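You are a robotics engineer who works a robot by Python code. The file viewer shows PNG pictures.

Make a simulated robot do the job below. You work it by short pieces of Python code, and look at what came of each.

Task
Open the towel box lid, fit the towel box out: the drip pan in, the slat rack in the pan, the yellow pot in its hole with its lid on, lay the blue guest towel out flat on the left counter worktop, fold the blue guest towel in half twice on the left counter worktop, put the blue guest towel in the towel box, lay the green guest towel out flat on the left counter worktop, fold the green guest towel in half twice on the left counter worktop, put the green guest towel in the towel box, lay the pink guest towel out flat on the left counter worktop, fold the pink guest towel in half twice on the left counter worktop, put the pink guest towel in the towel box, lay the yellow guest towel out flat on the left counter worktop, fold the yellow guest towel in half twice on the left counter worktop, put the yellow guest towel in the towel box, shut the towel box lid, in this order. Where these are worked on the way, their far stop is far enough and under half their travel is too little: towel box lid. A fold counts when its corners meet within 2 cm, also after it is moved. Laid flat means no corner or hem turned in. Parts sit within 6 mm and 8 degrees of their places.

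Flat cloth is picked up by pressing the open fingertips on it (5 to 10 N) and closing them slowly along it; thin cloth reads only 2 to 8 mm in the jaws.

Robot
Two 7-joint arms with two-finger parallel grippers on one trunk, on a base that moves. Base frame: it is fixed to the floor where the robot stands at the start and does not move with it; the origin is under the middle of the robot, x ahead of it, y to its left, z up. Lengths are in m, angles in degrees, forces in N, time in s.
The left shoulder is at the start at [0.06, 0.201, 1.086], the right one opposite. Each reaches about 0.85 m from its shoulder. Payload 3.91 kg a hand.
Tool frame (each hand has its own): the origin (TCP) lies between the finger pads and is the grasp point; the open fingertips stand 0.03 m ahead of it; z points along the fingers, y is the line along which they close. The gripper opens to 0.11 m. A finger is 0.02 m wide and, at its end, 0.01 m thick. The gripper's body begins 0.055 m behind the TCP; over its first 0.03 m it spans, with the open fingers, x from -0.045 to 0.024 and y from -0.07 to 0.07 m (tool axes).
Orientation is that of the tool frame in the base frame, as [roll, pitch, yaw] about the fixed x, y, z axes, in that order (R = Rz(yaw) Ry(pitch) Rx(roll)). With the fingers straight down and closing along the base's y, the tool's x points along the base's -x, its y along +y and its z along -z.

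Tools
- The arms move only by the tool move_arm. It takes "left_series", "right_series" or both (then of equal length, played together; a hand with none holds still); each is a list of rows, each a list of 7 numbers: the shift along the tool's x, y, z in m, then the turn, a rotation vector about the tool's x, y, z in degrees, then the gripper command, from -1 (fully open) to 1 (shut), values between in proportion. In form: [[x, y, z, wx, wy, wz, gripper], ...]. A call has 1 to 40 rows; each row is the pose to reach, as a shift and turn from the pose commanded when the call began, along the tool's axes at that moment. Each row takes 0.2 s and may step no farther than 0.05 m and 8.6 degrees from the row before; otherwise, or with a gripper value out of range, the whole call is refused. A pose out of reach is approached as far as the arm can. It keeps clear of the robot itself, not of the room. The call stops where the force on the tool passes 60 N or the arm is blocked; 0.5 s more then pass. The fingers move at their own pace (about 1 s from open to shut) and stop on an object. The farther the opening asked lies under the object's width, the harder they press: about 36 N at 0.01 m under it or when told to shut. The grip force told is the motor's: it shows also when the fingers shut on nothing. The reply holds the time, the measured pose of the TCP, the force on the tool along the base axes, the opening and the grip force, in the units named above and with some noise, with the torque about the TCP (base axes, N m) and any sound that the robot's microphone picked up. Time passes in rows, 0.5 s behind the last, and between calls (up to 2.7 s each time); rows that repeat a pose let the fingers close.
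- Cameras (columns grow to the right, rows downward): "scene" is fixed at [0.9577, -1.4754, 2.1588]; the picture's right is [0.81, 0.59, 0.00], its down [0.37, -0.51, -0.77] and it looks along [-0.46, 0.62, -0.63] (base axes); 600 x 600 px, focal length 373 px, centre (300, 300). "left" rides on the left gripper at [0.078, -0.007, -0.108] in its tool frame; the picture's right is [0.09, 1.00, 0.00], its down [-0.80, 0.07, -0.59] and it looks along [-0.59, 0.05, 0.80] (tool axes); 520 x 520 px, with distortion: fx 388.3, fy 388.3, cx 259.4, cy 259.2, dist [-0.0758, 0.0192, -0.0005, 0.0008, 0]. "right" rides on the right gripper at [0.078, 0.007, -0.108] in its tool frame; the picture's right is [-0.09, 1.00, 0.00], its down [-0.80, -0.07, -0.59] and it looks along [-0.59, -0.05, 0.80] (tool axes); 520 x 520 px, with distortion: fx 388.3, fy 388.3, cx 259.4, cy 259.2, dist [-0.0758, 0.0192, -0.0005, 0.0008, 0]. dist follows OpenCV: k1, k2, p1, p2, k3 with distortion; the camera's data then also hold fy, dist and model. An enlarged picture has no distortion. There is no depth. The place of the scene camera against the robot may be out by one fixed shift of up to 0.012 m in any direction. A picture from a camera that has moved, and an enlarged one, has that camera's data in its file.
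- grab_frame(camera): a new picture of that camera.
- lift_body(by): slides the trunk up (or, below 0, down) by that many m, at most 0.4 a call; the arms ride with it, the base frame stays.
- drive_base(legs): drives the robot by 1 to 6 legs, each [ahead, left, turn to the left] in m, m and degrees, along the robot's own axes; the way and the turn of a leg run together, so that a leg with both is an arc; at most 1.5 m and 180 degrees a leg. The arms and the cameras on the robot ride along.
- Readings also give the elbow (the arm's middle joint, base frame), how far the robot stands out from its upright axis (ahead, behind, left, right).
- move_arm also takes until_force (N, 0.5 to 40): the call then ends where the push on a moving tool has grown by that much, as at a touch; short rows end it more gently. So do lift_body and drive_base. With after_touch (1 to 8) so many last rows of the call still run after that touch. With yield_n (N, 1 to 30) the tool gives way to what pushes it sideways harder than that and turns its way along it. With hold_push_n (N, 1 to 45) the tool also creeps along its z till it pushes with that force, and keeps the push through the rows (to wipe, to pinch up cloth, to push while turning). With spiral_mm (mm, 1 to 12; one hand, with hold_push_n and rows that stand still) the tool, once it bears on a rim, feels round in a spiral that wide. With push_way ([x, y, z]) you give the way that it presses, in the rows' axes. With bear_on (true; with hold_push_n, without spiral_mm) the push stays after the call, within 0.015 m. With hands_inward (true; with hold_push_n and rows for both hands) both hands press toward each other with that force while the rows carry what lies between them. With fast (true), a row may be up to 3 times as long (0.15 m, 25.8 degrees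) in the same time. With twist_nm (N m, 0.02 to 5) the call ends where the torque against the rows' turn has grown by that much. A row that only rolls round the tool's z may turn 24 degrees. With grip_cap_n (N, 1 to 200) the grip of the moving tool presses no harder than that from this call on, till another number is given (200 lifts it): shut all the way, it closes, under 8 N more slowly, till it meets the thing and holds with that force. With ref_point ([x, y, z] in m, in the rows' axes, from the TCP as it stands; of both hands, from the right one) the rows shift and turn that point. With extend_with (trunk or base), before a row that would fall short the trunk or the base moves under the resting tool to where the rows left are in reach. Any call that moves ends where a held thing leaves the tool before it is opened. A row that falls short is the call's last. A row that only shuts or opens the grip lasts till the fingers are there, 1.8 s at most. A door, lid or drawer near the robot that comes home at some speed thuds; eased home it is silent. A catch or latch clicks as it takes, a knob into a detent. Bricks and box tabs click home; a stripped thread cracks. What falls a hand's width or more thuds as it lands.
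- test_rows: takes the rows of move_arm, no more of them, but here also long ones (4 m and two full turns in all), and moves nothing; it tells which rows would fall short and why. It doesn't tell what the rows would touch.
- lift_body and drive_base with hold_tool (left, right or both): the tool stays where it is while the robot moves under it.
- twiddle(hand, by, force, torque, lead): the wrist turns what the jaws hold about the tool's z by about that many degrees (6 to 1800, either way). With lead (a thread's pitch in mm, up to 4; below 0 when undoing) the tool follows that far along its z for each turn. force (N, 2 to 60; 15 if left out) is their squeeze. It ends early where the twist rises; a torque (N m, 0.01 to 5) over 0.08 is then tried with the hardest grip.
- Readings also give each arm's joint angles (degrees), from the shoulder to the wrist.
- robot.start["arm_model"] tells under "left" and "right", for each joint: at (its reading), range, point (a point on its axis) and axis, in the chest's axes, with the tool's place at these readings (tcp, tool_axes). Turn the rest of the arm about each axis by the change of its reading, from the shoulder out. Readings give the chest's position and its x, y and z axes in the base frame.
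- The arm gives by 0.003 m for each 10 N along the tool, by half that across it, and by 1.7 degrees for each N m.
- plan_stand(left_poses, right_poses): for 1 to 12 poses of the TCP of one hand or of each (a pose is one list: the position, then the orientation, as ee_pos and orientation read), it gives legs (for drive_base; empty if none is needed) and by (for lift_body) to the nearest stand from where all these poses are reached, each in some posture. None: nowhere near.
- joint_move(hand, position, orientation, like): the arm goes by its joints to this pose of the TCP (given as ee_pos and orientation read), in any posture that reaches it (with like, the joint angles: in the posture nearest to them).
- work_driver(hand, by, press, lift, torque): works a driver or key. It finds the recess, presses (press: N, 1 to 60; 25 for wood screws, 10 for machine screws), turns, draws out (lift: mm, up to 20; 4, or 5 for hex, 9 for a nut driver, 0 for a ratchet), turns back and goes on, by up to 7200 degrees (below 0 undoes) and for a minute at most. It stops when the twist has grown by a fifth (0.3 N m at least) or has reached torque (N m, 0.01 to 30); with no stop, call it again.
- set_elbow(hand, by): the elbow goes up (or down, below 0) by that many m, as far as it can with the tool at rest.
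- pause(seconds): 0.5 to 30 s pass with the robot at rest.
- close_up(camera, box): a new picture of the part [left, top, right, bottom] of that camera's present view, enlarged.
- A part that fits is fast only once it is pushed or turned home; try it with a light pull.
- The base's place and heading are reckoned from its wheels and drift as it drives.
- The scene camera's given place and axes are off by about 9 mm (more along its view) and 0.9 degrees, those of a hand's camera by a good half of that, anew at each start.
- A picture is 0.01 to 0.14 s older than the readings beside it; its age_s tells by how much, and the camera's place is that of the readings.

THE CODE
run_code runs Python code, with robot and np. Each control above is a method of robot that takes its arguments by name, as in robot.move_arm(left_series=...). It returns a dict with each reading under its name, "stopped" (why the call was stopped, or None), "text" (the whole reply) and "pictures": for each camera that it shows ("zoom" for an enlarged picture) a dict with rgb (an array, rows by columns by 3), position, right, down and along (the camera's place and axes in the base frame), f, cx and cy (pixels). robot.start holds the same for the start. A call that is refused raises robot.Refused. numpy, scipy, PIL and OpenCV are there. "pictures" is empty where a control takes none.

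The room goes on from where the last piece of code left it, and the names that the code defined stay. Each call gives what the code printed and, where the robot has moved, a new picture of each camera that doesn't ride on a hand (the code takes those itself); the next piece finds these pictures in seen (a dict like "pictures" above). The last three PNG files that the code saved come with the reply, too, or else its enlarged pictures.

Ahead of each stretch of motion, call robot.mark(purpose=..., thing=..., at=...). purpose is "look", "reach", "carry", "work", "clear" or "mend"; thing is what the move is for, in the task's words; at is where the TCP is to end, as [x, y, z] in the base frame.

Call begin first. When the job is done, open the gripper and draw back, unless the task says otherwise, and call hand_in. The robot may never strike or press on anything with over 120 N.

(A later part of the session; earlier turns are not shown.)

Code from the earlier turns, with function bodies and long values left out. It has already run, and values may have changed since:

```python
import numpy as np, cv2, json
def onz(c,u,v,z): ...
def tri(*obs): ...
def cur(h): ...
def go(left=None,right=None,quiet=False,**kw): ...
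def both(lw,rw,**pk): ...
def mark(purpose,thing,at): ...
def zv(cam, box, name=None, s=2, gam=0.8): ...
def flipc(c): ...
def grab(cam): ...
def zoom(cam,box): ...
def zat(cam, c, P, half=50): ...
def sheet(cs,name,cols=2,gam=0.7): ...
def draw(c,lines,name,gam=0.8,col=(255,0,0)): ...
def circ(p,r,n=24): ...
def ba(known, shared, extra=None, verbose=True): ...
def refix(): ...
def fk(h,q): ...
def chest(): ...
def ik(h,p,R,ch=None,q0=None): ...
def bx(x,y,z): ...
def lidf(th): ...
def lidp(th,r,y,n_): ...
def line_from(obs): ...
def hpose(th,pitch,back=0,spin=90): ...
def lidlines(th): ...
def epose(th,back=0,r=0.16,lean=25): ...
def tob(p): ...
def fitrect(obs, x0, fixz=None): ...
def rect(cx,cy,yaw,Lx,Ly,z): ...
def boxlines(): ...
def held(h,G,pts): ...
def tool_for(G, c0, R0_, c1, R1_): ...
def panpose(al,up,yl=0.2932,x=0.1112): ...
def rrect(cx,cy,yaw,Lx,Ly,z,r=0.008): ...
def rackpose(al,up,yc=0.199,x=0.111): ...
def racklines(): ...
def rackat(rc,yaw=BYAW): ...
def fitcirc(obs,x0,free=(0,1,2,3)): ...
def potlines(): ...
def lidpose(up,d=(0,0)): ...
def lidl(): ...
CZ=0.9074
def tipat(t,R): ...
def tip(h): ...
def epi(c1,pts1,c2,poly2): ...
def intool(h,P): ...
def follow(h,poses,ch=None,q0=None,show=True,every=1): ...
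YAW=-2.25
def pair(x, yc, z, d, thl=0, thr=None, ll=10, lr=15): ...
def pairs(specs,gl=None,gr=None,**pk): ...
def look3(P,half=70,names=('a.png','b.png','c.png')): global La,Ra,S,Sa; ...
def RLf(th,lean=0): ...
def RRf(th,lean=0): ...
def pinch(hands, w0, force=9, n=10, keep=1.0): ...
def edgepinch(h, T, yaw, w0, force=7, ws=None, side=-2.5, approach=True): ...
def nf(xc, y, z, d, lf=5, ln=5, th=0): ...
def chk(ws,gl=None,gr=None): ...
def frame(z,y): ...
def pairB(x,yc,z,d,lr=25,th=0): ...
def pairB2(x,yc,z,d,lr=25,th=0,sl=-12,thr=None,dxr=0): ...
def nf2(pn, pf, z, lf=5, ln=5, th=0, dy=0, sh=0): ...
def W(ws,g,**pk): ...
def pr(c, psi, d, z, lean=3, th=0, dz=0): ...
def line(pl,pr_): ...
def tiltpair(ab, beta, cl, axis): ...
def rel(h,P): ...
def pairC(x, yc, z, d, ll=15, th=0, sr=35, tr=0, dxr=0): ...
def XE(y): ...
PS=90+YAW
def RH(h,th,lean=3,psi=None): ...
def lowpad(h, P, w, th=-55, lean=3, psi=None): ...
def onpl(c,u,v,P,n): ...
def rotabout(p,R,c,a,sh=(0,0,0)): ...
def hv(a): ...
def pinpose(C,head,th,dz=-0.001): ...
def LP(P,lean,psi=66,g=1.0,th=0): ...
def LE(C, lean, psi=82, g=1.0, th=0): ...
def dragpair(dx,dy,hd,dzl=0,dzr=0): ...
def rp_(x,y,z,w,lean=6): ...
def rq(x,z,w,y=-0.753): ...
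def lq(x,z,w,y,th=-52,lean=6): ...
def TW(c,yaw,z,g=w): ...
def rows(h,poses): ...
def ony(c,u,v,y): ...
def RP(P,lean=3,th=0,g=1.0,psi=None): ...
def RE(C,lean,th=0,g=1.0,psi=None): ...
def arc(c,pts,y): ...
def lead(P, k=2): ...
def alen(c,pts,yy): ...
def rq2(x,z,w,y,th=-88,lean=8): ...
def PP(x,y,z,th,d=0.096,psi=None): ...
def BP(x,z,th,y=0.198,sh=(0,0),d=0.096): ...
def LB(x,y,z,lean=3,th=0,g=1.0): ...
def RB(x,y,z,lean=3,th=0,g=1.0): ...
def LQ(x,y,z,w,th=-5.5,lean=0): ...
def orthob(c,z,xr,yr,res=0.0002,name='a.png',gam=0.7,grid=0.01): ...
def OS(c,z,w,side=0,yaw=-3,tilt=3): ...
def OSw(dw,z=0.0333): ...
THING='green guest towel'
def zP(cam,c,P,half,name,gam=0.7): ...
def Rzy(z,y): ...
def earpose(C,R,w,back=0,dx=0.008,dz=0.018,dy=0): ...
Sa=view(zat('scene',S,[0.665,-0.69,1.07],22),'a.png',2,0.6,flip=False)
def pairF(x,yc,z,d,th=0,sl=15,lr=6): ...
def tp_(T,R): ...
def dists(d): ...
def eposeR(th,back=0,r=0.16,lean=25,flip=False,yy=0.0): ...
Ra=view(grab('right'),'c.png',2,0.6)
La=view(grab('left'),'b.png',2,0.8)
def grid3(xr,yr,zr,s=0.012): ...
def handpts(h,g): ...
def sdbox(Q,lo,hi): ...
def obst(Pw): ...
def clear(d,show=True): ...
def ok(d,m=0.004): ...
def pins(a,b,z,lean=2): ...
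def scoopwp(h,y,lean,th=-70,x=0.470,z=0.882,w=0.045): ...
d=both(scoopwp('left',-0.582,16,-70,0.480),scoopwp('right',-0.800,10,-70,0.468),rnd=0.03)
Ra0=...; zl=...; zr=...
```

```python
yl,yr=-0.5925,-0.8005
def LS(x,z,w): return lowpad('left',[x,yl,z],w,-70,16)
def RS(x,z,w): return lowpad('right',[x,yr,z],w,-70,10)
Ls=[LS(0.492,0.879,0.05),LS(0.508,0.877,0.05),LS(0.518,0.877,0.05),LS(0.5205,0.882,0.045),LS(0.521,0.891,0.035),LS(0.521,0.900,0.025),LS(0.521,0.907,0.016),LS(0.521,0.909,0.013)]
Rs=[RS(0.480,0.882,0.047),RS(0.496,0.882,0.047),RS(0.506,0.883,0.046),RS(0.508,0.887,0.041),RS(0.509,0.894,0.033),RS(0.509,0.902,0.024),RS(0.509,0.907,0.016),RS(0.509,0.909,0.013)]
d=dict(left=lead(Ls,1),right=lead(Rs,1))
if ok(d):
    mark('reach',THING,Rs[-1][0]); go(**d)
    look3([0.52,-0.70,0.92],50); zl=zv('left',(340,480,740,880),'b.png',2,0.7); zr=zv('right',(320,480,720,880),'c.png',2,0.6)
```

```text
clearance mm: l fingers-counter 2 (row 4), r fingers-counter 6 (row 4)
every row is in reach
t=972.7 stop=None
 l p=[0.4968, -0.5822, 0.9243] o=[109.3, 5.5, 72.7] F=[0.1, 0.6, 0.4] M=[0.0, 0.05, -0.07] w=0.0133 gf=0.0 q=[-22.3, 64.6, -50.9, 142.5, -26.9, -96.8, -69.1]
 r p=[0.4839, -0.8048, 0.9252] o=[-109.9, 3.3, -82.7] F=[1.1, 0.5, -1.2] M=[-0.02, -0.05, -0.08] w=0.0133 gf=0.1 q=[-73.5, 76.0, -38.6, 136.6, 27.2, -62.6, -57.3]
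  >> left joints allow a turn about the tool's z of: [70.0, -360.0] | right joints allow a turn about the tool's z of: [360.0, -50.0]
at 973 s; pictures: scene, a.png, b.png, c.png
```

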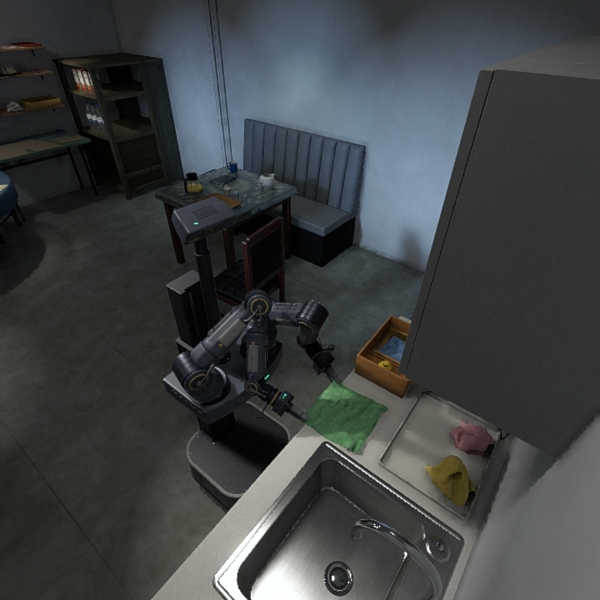

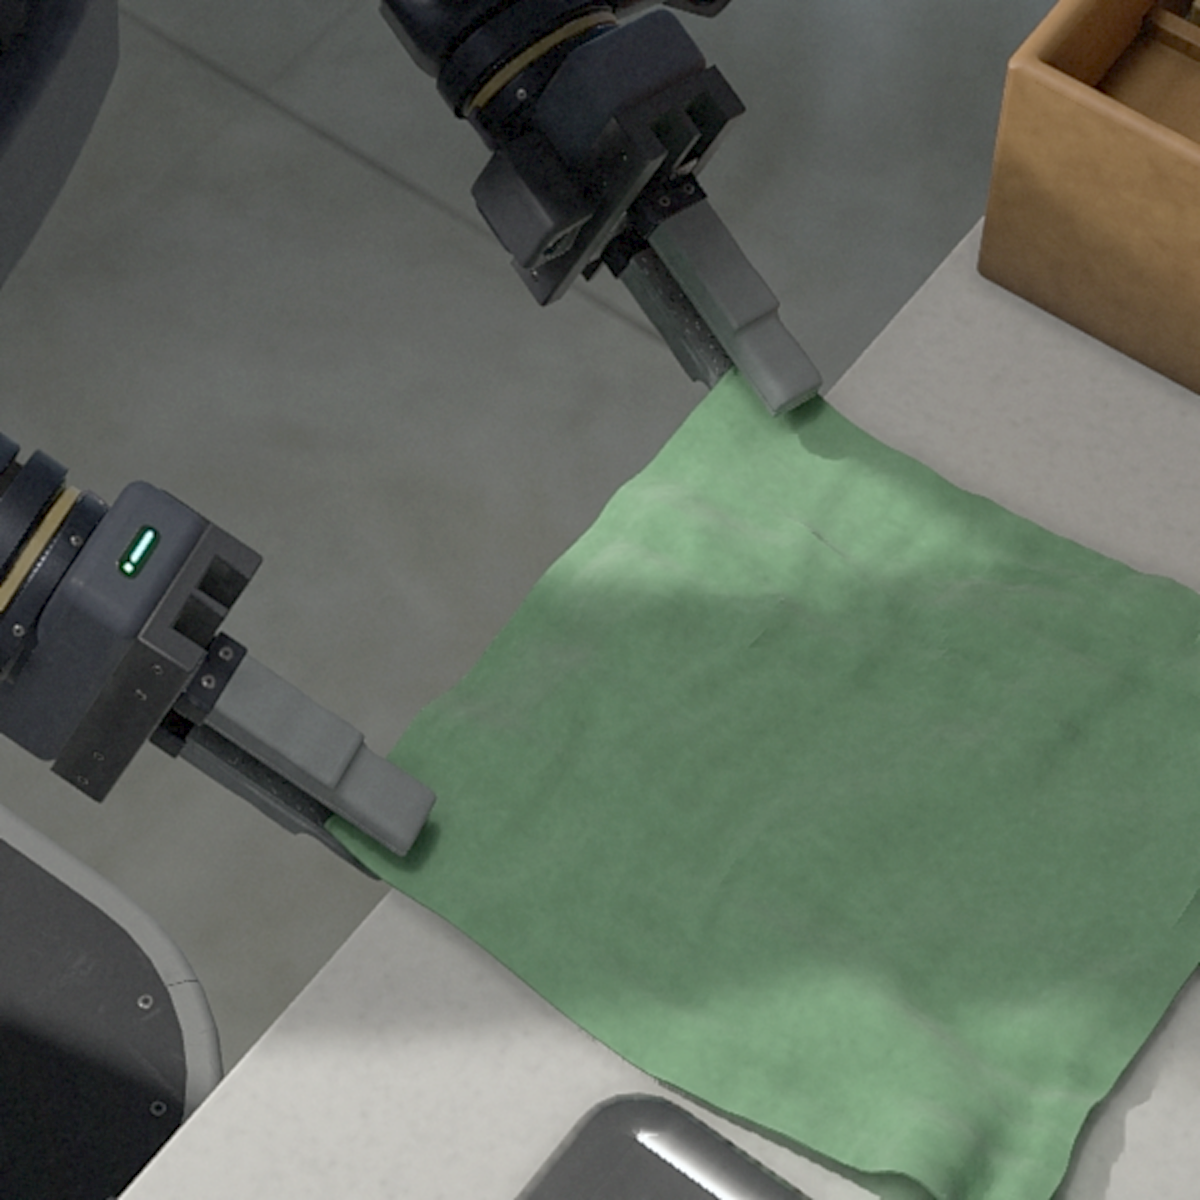

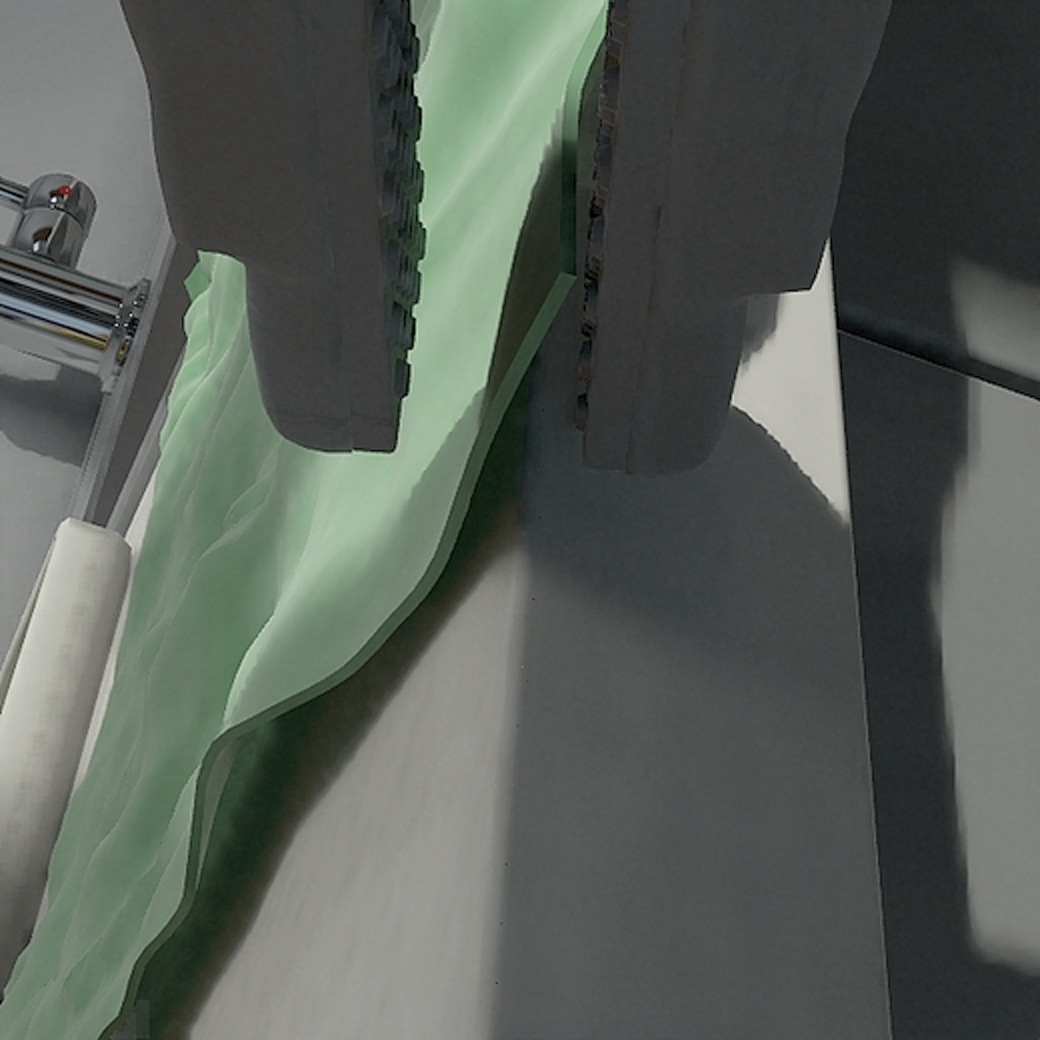

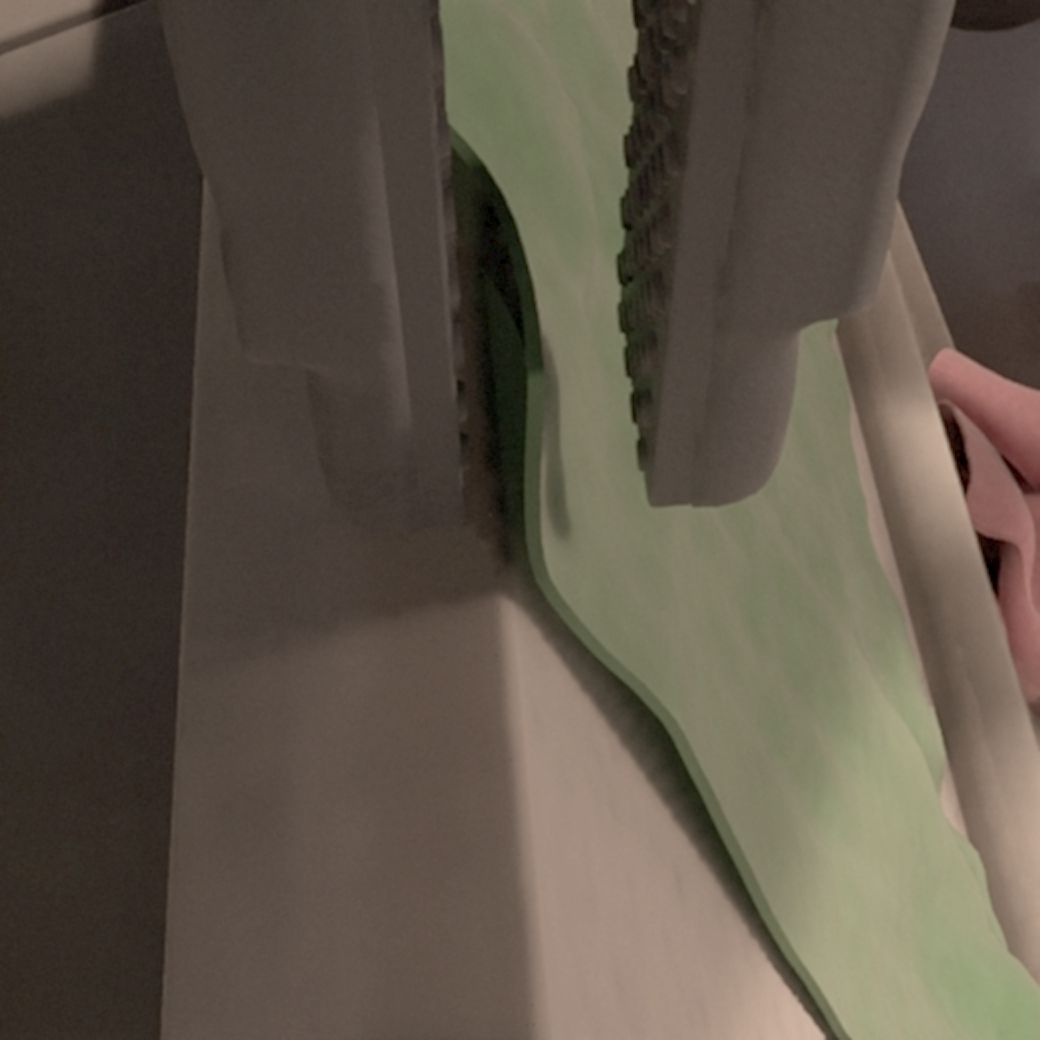

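```python
d=dict(left=[LS(0.5215,0.9135,0)],right=[RS(0.5095,0.914,0)])
mark('reach',THING,d['right'][0][0]); r=go(**d)
def FP(x,z,th,ll=6,lr=6,yc=-0.699,dd=0.209,dpsi=0): return pr([x,yc+(x-0.55)*np.tan(np.radians(YAW))],PS+dpsi,dd,z,(ll,lr),th)
ws=[FP(0.515,0.94,-52,15,12),FP(0.535,0.98,-28,12,10),FP(0.560,1.02,-8,8,7),FP(0.592,1.008,5,5,5),FP(0.620,0.978,13,4,5)]
d=W(ws,1.0,step=0.025,rstep=7,rnd=0.02); print(dists(d))
if min(r['left_width'],r['right_width'])>0.0008 and ok(d):
    mark('work',THING,d['right'][-1][0]); go(**d)
    look3([0.63,-0.70,0.93],50)
```

```text
t=973.5 stop=None
 l p=[0.4947, -0.5825, 0.9236] o=[109.3, 5.6, 72.8] F=[0.0, 0.4, 0.6] M=[-0.01, 0.0, -0.05] w=0.0018 gf=36.3 q=[-22.0, 64.8, -50.7, 142.8, -26.8, -97.3, -69.3]
 r p=[0.482, -0.8044, 0.9243] o=[-109.6, 3.5, -82.7] F=[1.1, 0.3, -0.6] M=[-0.03, 0.01, -0.06] w=0.0018 gf=36.1 q=[-73.6, 76.5, -38.2, 136.7, 27.9, -63.4, -57.0]
  >> left joints allow a turn about the tool's z of: [70.0, -360.0] | right joints allow a turn about the tool's z of: [360.0, -50.0]
[0.208, 0.209, 0.209, 0.209, 0.209, 0.209, 0.209, 0.209, 0.209, 0.209, 0.209, 0.209, 0.209, 0.209]
clearance mm: l fingers-counter 8 (row 0), r fingers-counter 11 (row 0)
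every row is in reach
t=976.8 stop=None
 l p=[0.6308, -0.5955, 1.0068] o=[-166.8, 3.8, 88.8] F=[-0.3, 0.1, 0.5] M=[-0.01, -0.11, 0.02] w=0.0018 gf=35.8 q=[-32.5, 66.3, -72.0, 62.1, -139.0, -91.8, 68.2]
 r p=[0.6228, -0.8089, 1.0071] o=[166.8, 5.0, -93.2] F=[-0.3, 0.8, 0.1] M=[-0.11, -0.09, 0.01] w=0.0018 gf=36.2 q=[-29.9, 60.5, -23.8, 53.5, 9.9, 85.3, -75.1]
  >> left joints allow a turn about the tool's z of: [250.0, -110.0] | right joints allow a turn about the tool's z of: [180.0, -110.0]
at 977 s; pictures: scene, a.png, b.png, c.png
```

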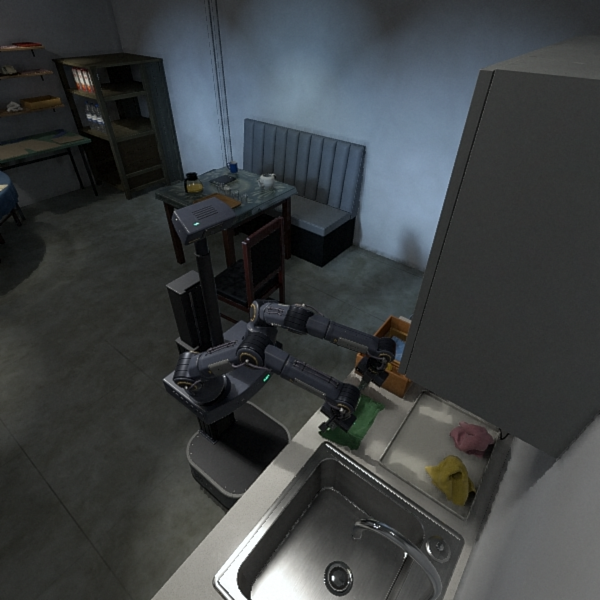

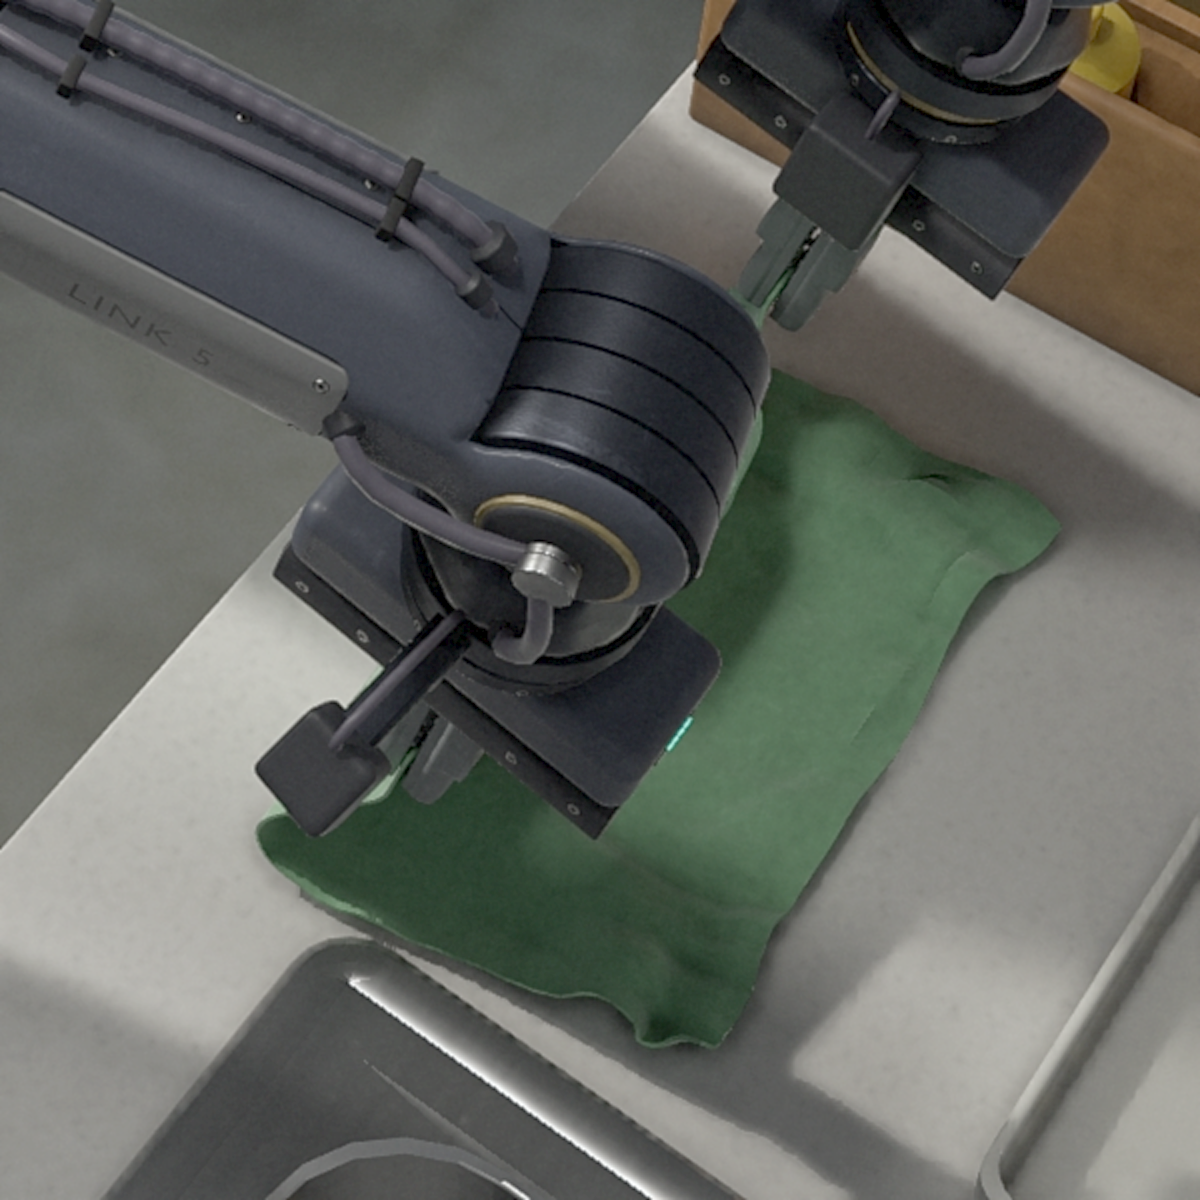

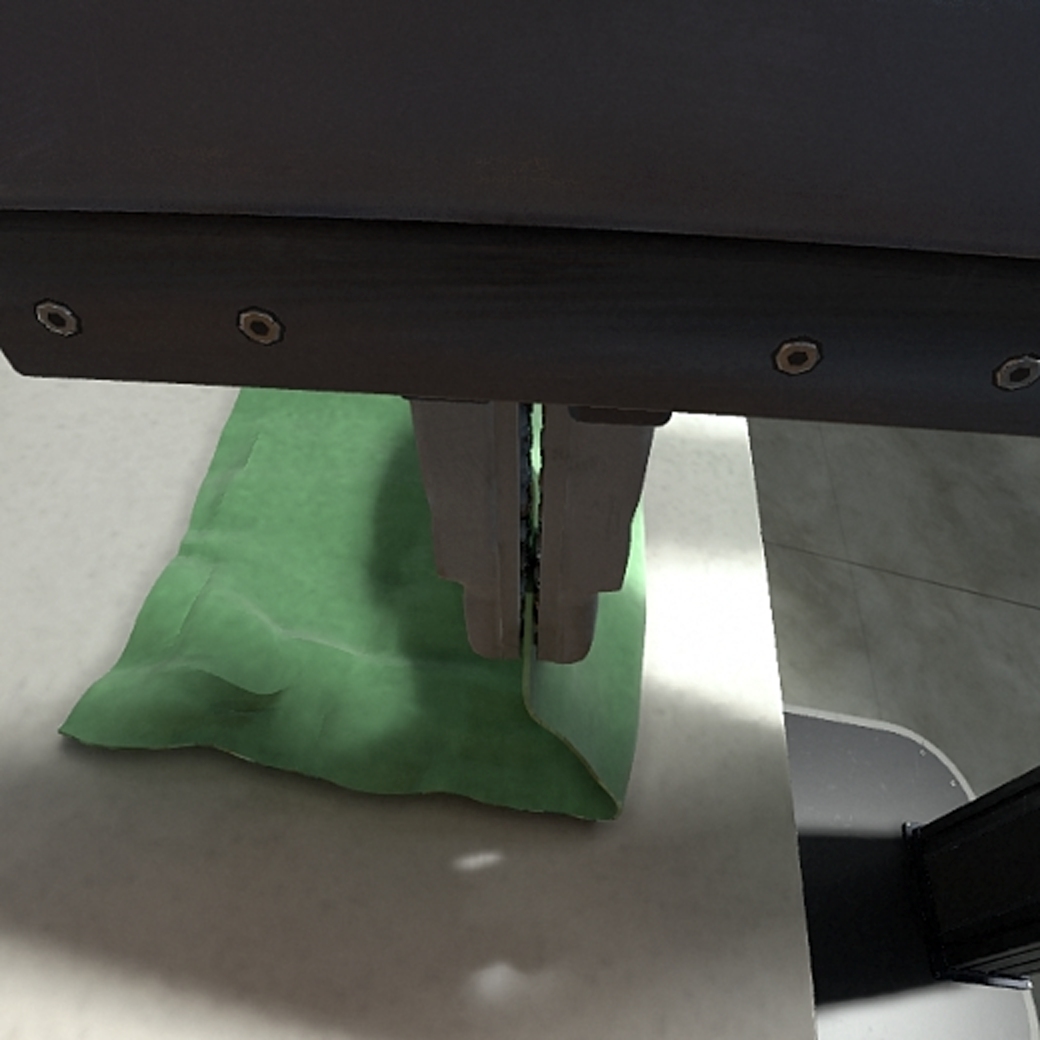

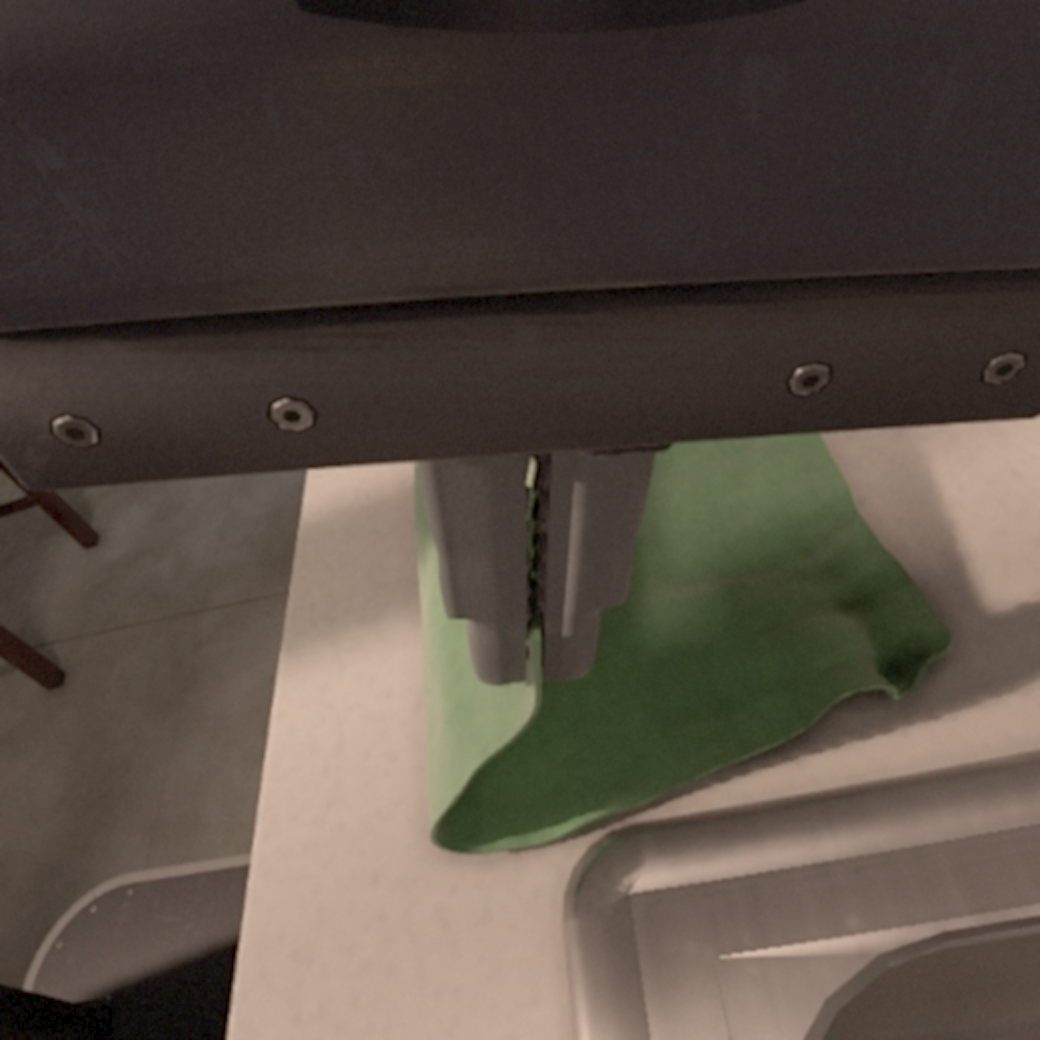

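```python
print('far left',[onz(La,58,731,z_).round(4) for z_ in (0.910,0.915)],tri((La,58,731),(Sa,1061,527)))
zr=zv('right',(800,560,1000,760),'c.png',2,0.6)
print('far right',[onz(Ra,948,650,z_).round(4) for z_ in (0.910,0.92)],tri((Ra,948,650),(Sa,719,1046)))
print('loop',ony(La,622,808,-0.582).round(4),ony(Ra,434,835,-0.818).round(4))
zl=zv('left',(440,500,640,700),'b.png',2,0.6); zr2=zv('right',(440,540,640,740),'a.png',2,0.5)
print(tip('left'),tip('right'))
```

```text
far left [array([ 0.7272, -0.5846,  0.91  ]), array([ 0.7253, -0.5827,  0.915 ])] (array([ 0.7284, -0.5811,  0.9158]), [0.0035, 0.0035])
far right [array([ 0.7205, -0.7977,  0.91  ]), array([ 0.7163, -0.8024,  0.92  ])] (array([ 0.7264, -0.7902,  0.896 ]), [0.0007, 0.0007])
loop [ 0.585  -0.582   0.9207] [ 0.5742 -0.818   0.9159]
[ 0.6239 -0.5973  0.9777] [ 0.6161 -0.806   0.978 ]
at 977 s; pictures: c.png, b.png, a.png
```

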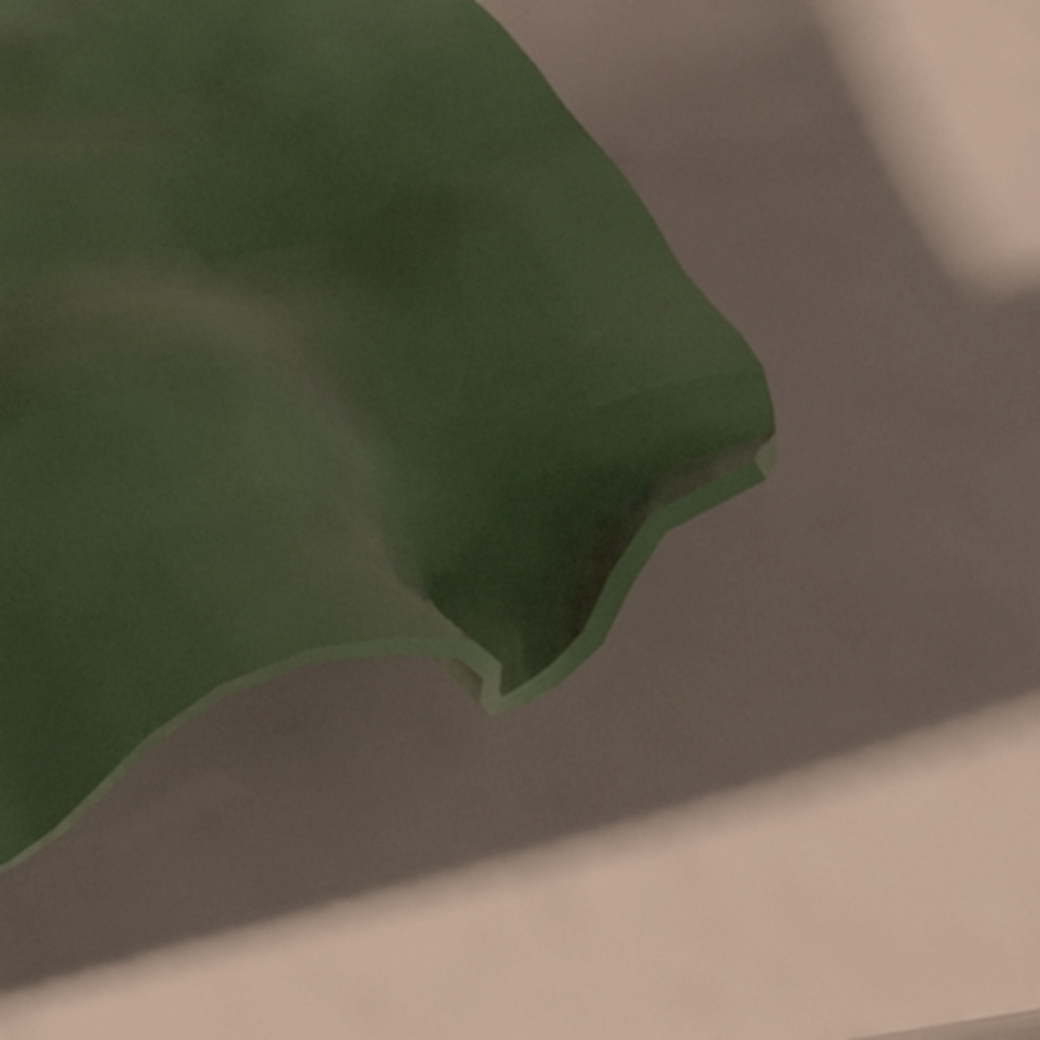

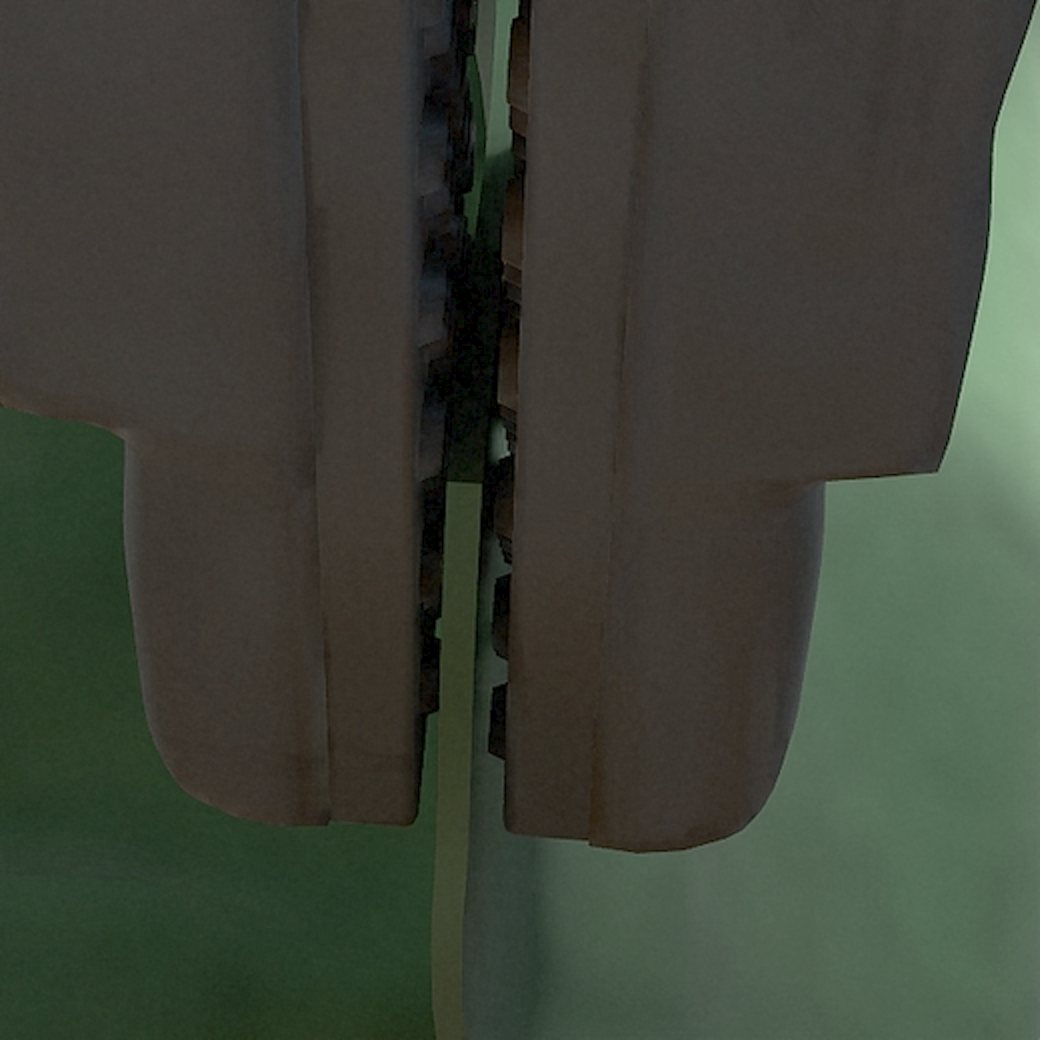

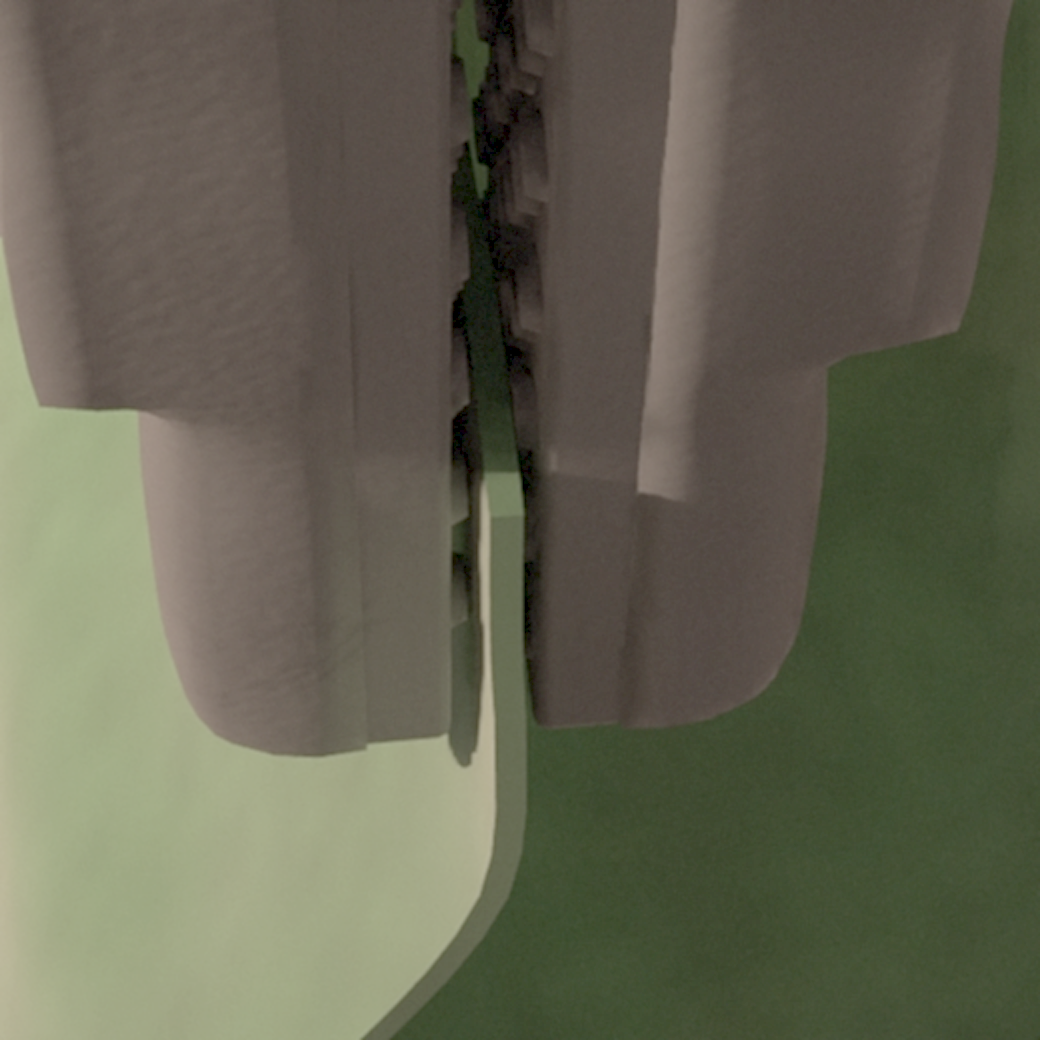

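```python
for th_,lr_ in ((18,5),(13,8),(10,10)):
    ws=[FP(0.660,0.955,th_,3,lr_,-0.695),FP(0.695,0.932,th_,2,lr_,-0.692)]
    d=W(ws,1.0,step=0.015,rnd=0.02); print(th_,ok(d), ik('right',*d['right'][-1][:2])[0].round())
```

```text
clearance mm: l body-lid 15 (row 7), l fingers-counter 21 (row 7), r fingers-counter 21 (row 7)
right hand would fall short: row 6, 7, 8 (row 6: joint 4 at its end (1 is at the shoulder); short by 0.006 m and 0.0 degrees; no clear posture reaches the last pose from here; it does with the base 0.1 m ahead and 0.0 to the left; it does with the tool turned by [-2.0, -30.0, -3.0] degrees about the base axes; with extend_with the robot looks for a place from which the rows are in reach)
18 False [-17.  87. -20.   5.  11. 107. -72.]
clearance mm: l fingers-counter 22 (row 7), r fingers-counter 21 (row 7)
every row is in reach
13 True [-18.  82. -21.  16.  13.  99. -74.]
clearance mm: l fingers-counter 23 (row 7), r fingers-counter 21 (row 7)
every row is in reach
10 True [-20.  76. -21.  28.  13.  89. -76.]
at 977 s; pictures: scene
```

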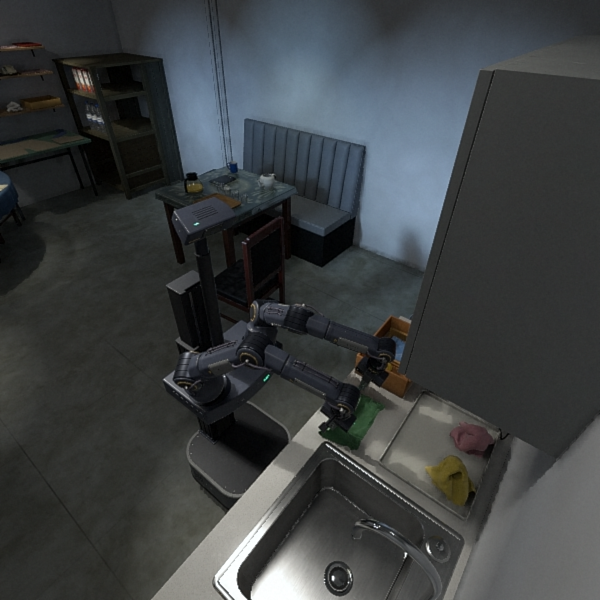

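```python
ws=[FP(0.660,0.955,12,3,8,-0.695),FP(0.694,0.932,12,2,9,-0.692)]
d=W(ws,1.0,step=0.015,rnd=0.02)
if ok(d):
    mark('work',THING,d['right'][-1][0]); go(**d)
    look3([0.66,-0.70,0.93],50); zl=zv('left',(240,480,800,1040),'b.png',2,0.7); zr=zv('right',(240,480,800,1040),'c.png',2,0.6)
```

```text
clearance mm: l fingers-counter 22 (row 7), r fingers-counter 21 (row 7)
every row is in reach
t=979.3 stop=None
 l p=[0.7052, -0.5921, 0.9606] o=[-168.1, 2.0, 88.3] F=[-0.3, 0.1, 0.6] M=[-0.02, -0.1, 0.02] w=0.0018 gf=36.2 q=[-18.2, 76.3, -68.7, 36.4, -135.4, -95.6, 76.2]
 r p=[0.6969, -0.8072, 0.9612] o=[168.0, 8.7, -94.0] F=[-0.1, 0.9, 0.0] M=[-0.14, -0.05, 0.02] w=0.0018 gf=36.1 q=[-19.7, 77.7, -20.7, 23.8, 12.3, 93.5, -75.3]
  >> left joints allow a turn about the tool's z of: [250.0, -100.0] | right joints allow a turn about the tool's z of: [250.0, -100.0]
at 979 s; pictures: scene, a.png, b.png, c.png
```

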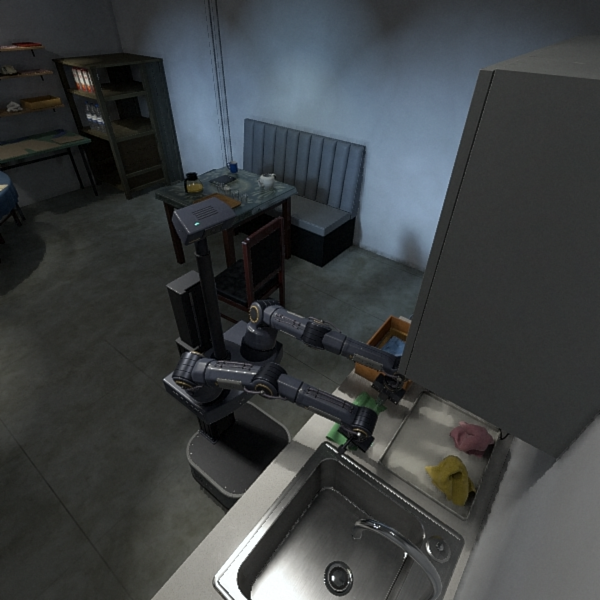

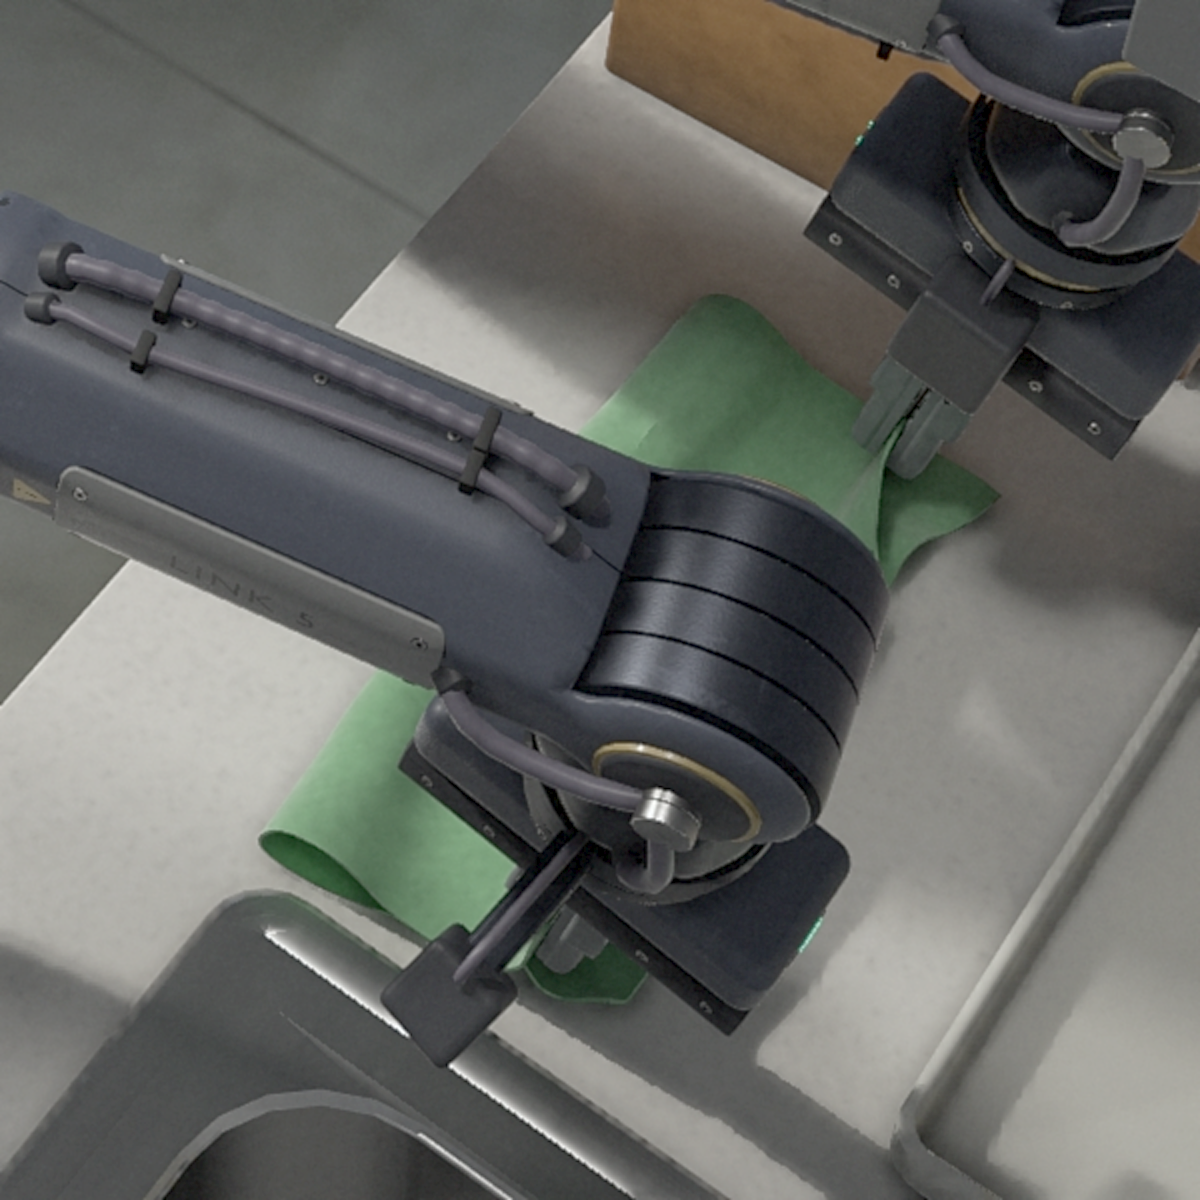

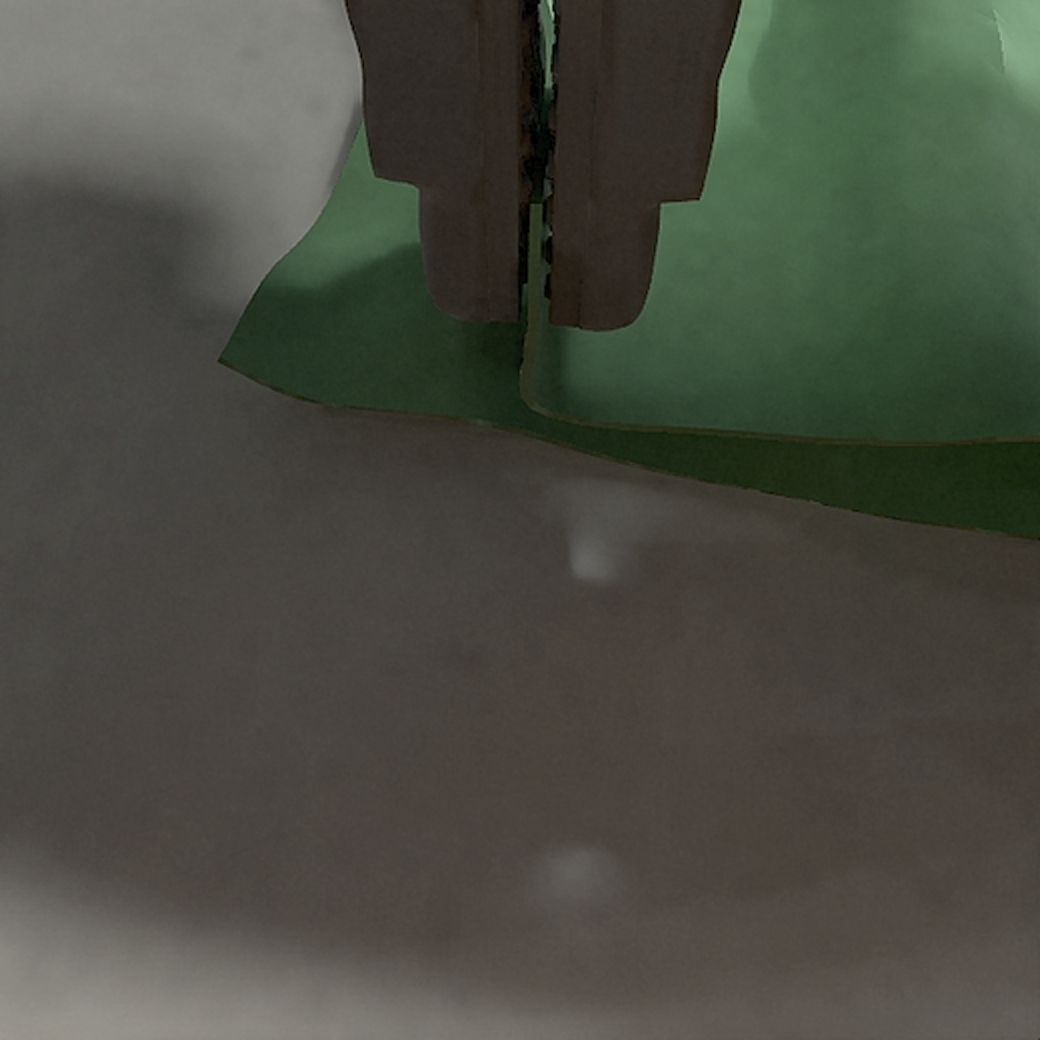

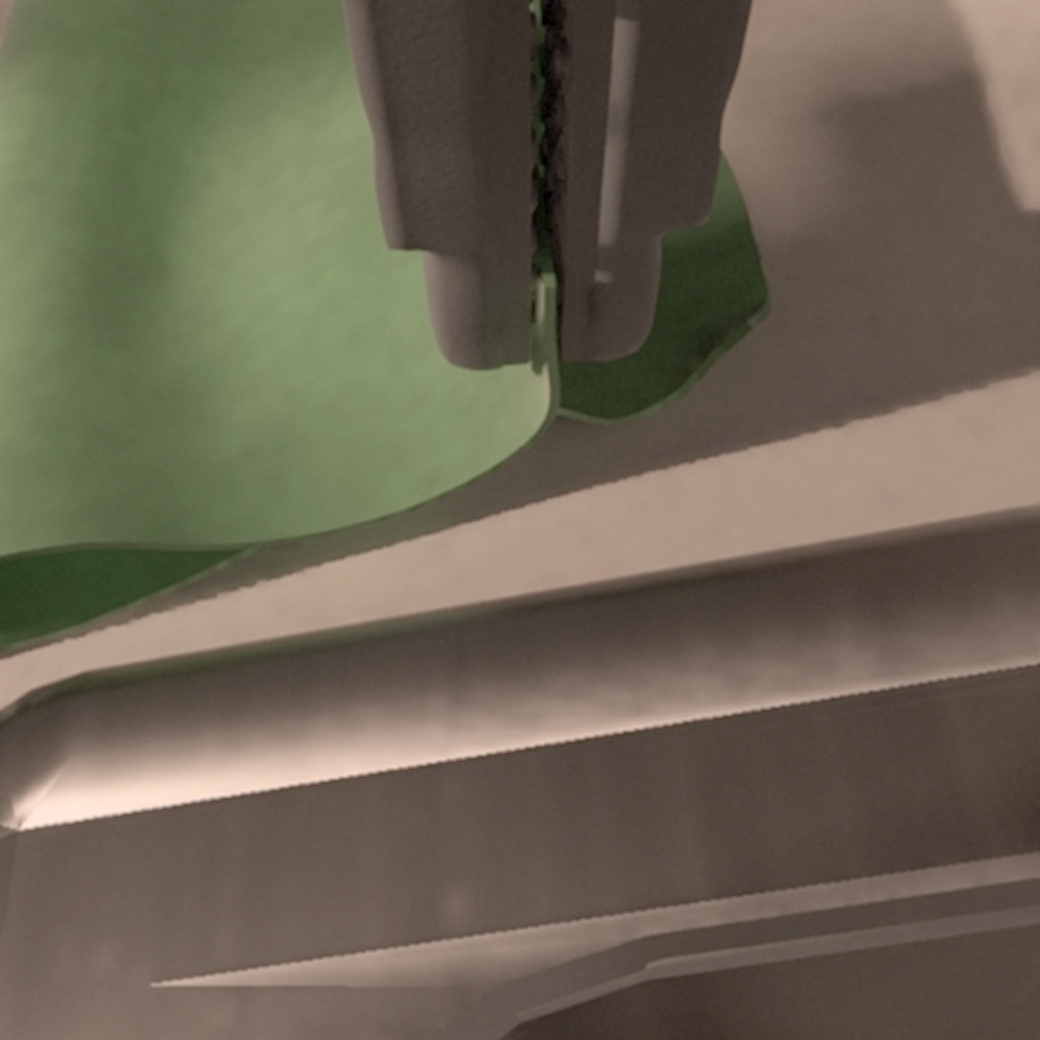

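```python
print('L',alen(zl,[(1038,441),(850,442),(640,428),(560,417),(527,397),(527,370),(535,205)],-0.5835),'far',[onz(zl,218,360,z_).round(4) for z_ in (0.911,0.916)])
print('R',alen(zr,[(90,543),(255,546),(390,515),(480,475),(535,437),(555,405),(550,284)],-0.8135),'far',[onz(zr,762,318,z_).round(4) for z_ in (0.912,0.92)])
```

```text
L (np.float64(0.10906970369358052), np.float64(0.07916231828631125), array([0.6337, 0.9207]), array([0.7048, 0.9554])) far [array([ 0.7334, -0.5837,  0.911 ]), array([ 0.7332, -0.5814,  0.916 ])]
R (np.float64(0.0890203745059394), np.float64(0.06860577201609186), array([0.6319, 0.9203]), array([0.6946, 0.9481])) far [array([ 0.7167, -0.7994,  0.912 ]), array([ 0.7161, -0.8047,  0.92  ])]
at 979 s; pictures: none, as the robot has not moved
```

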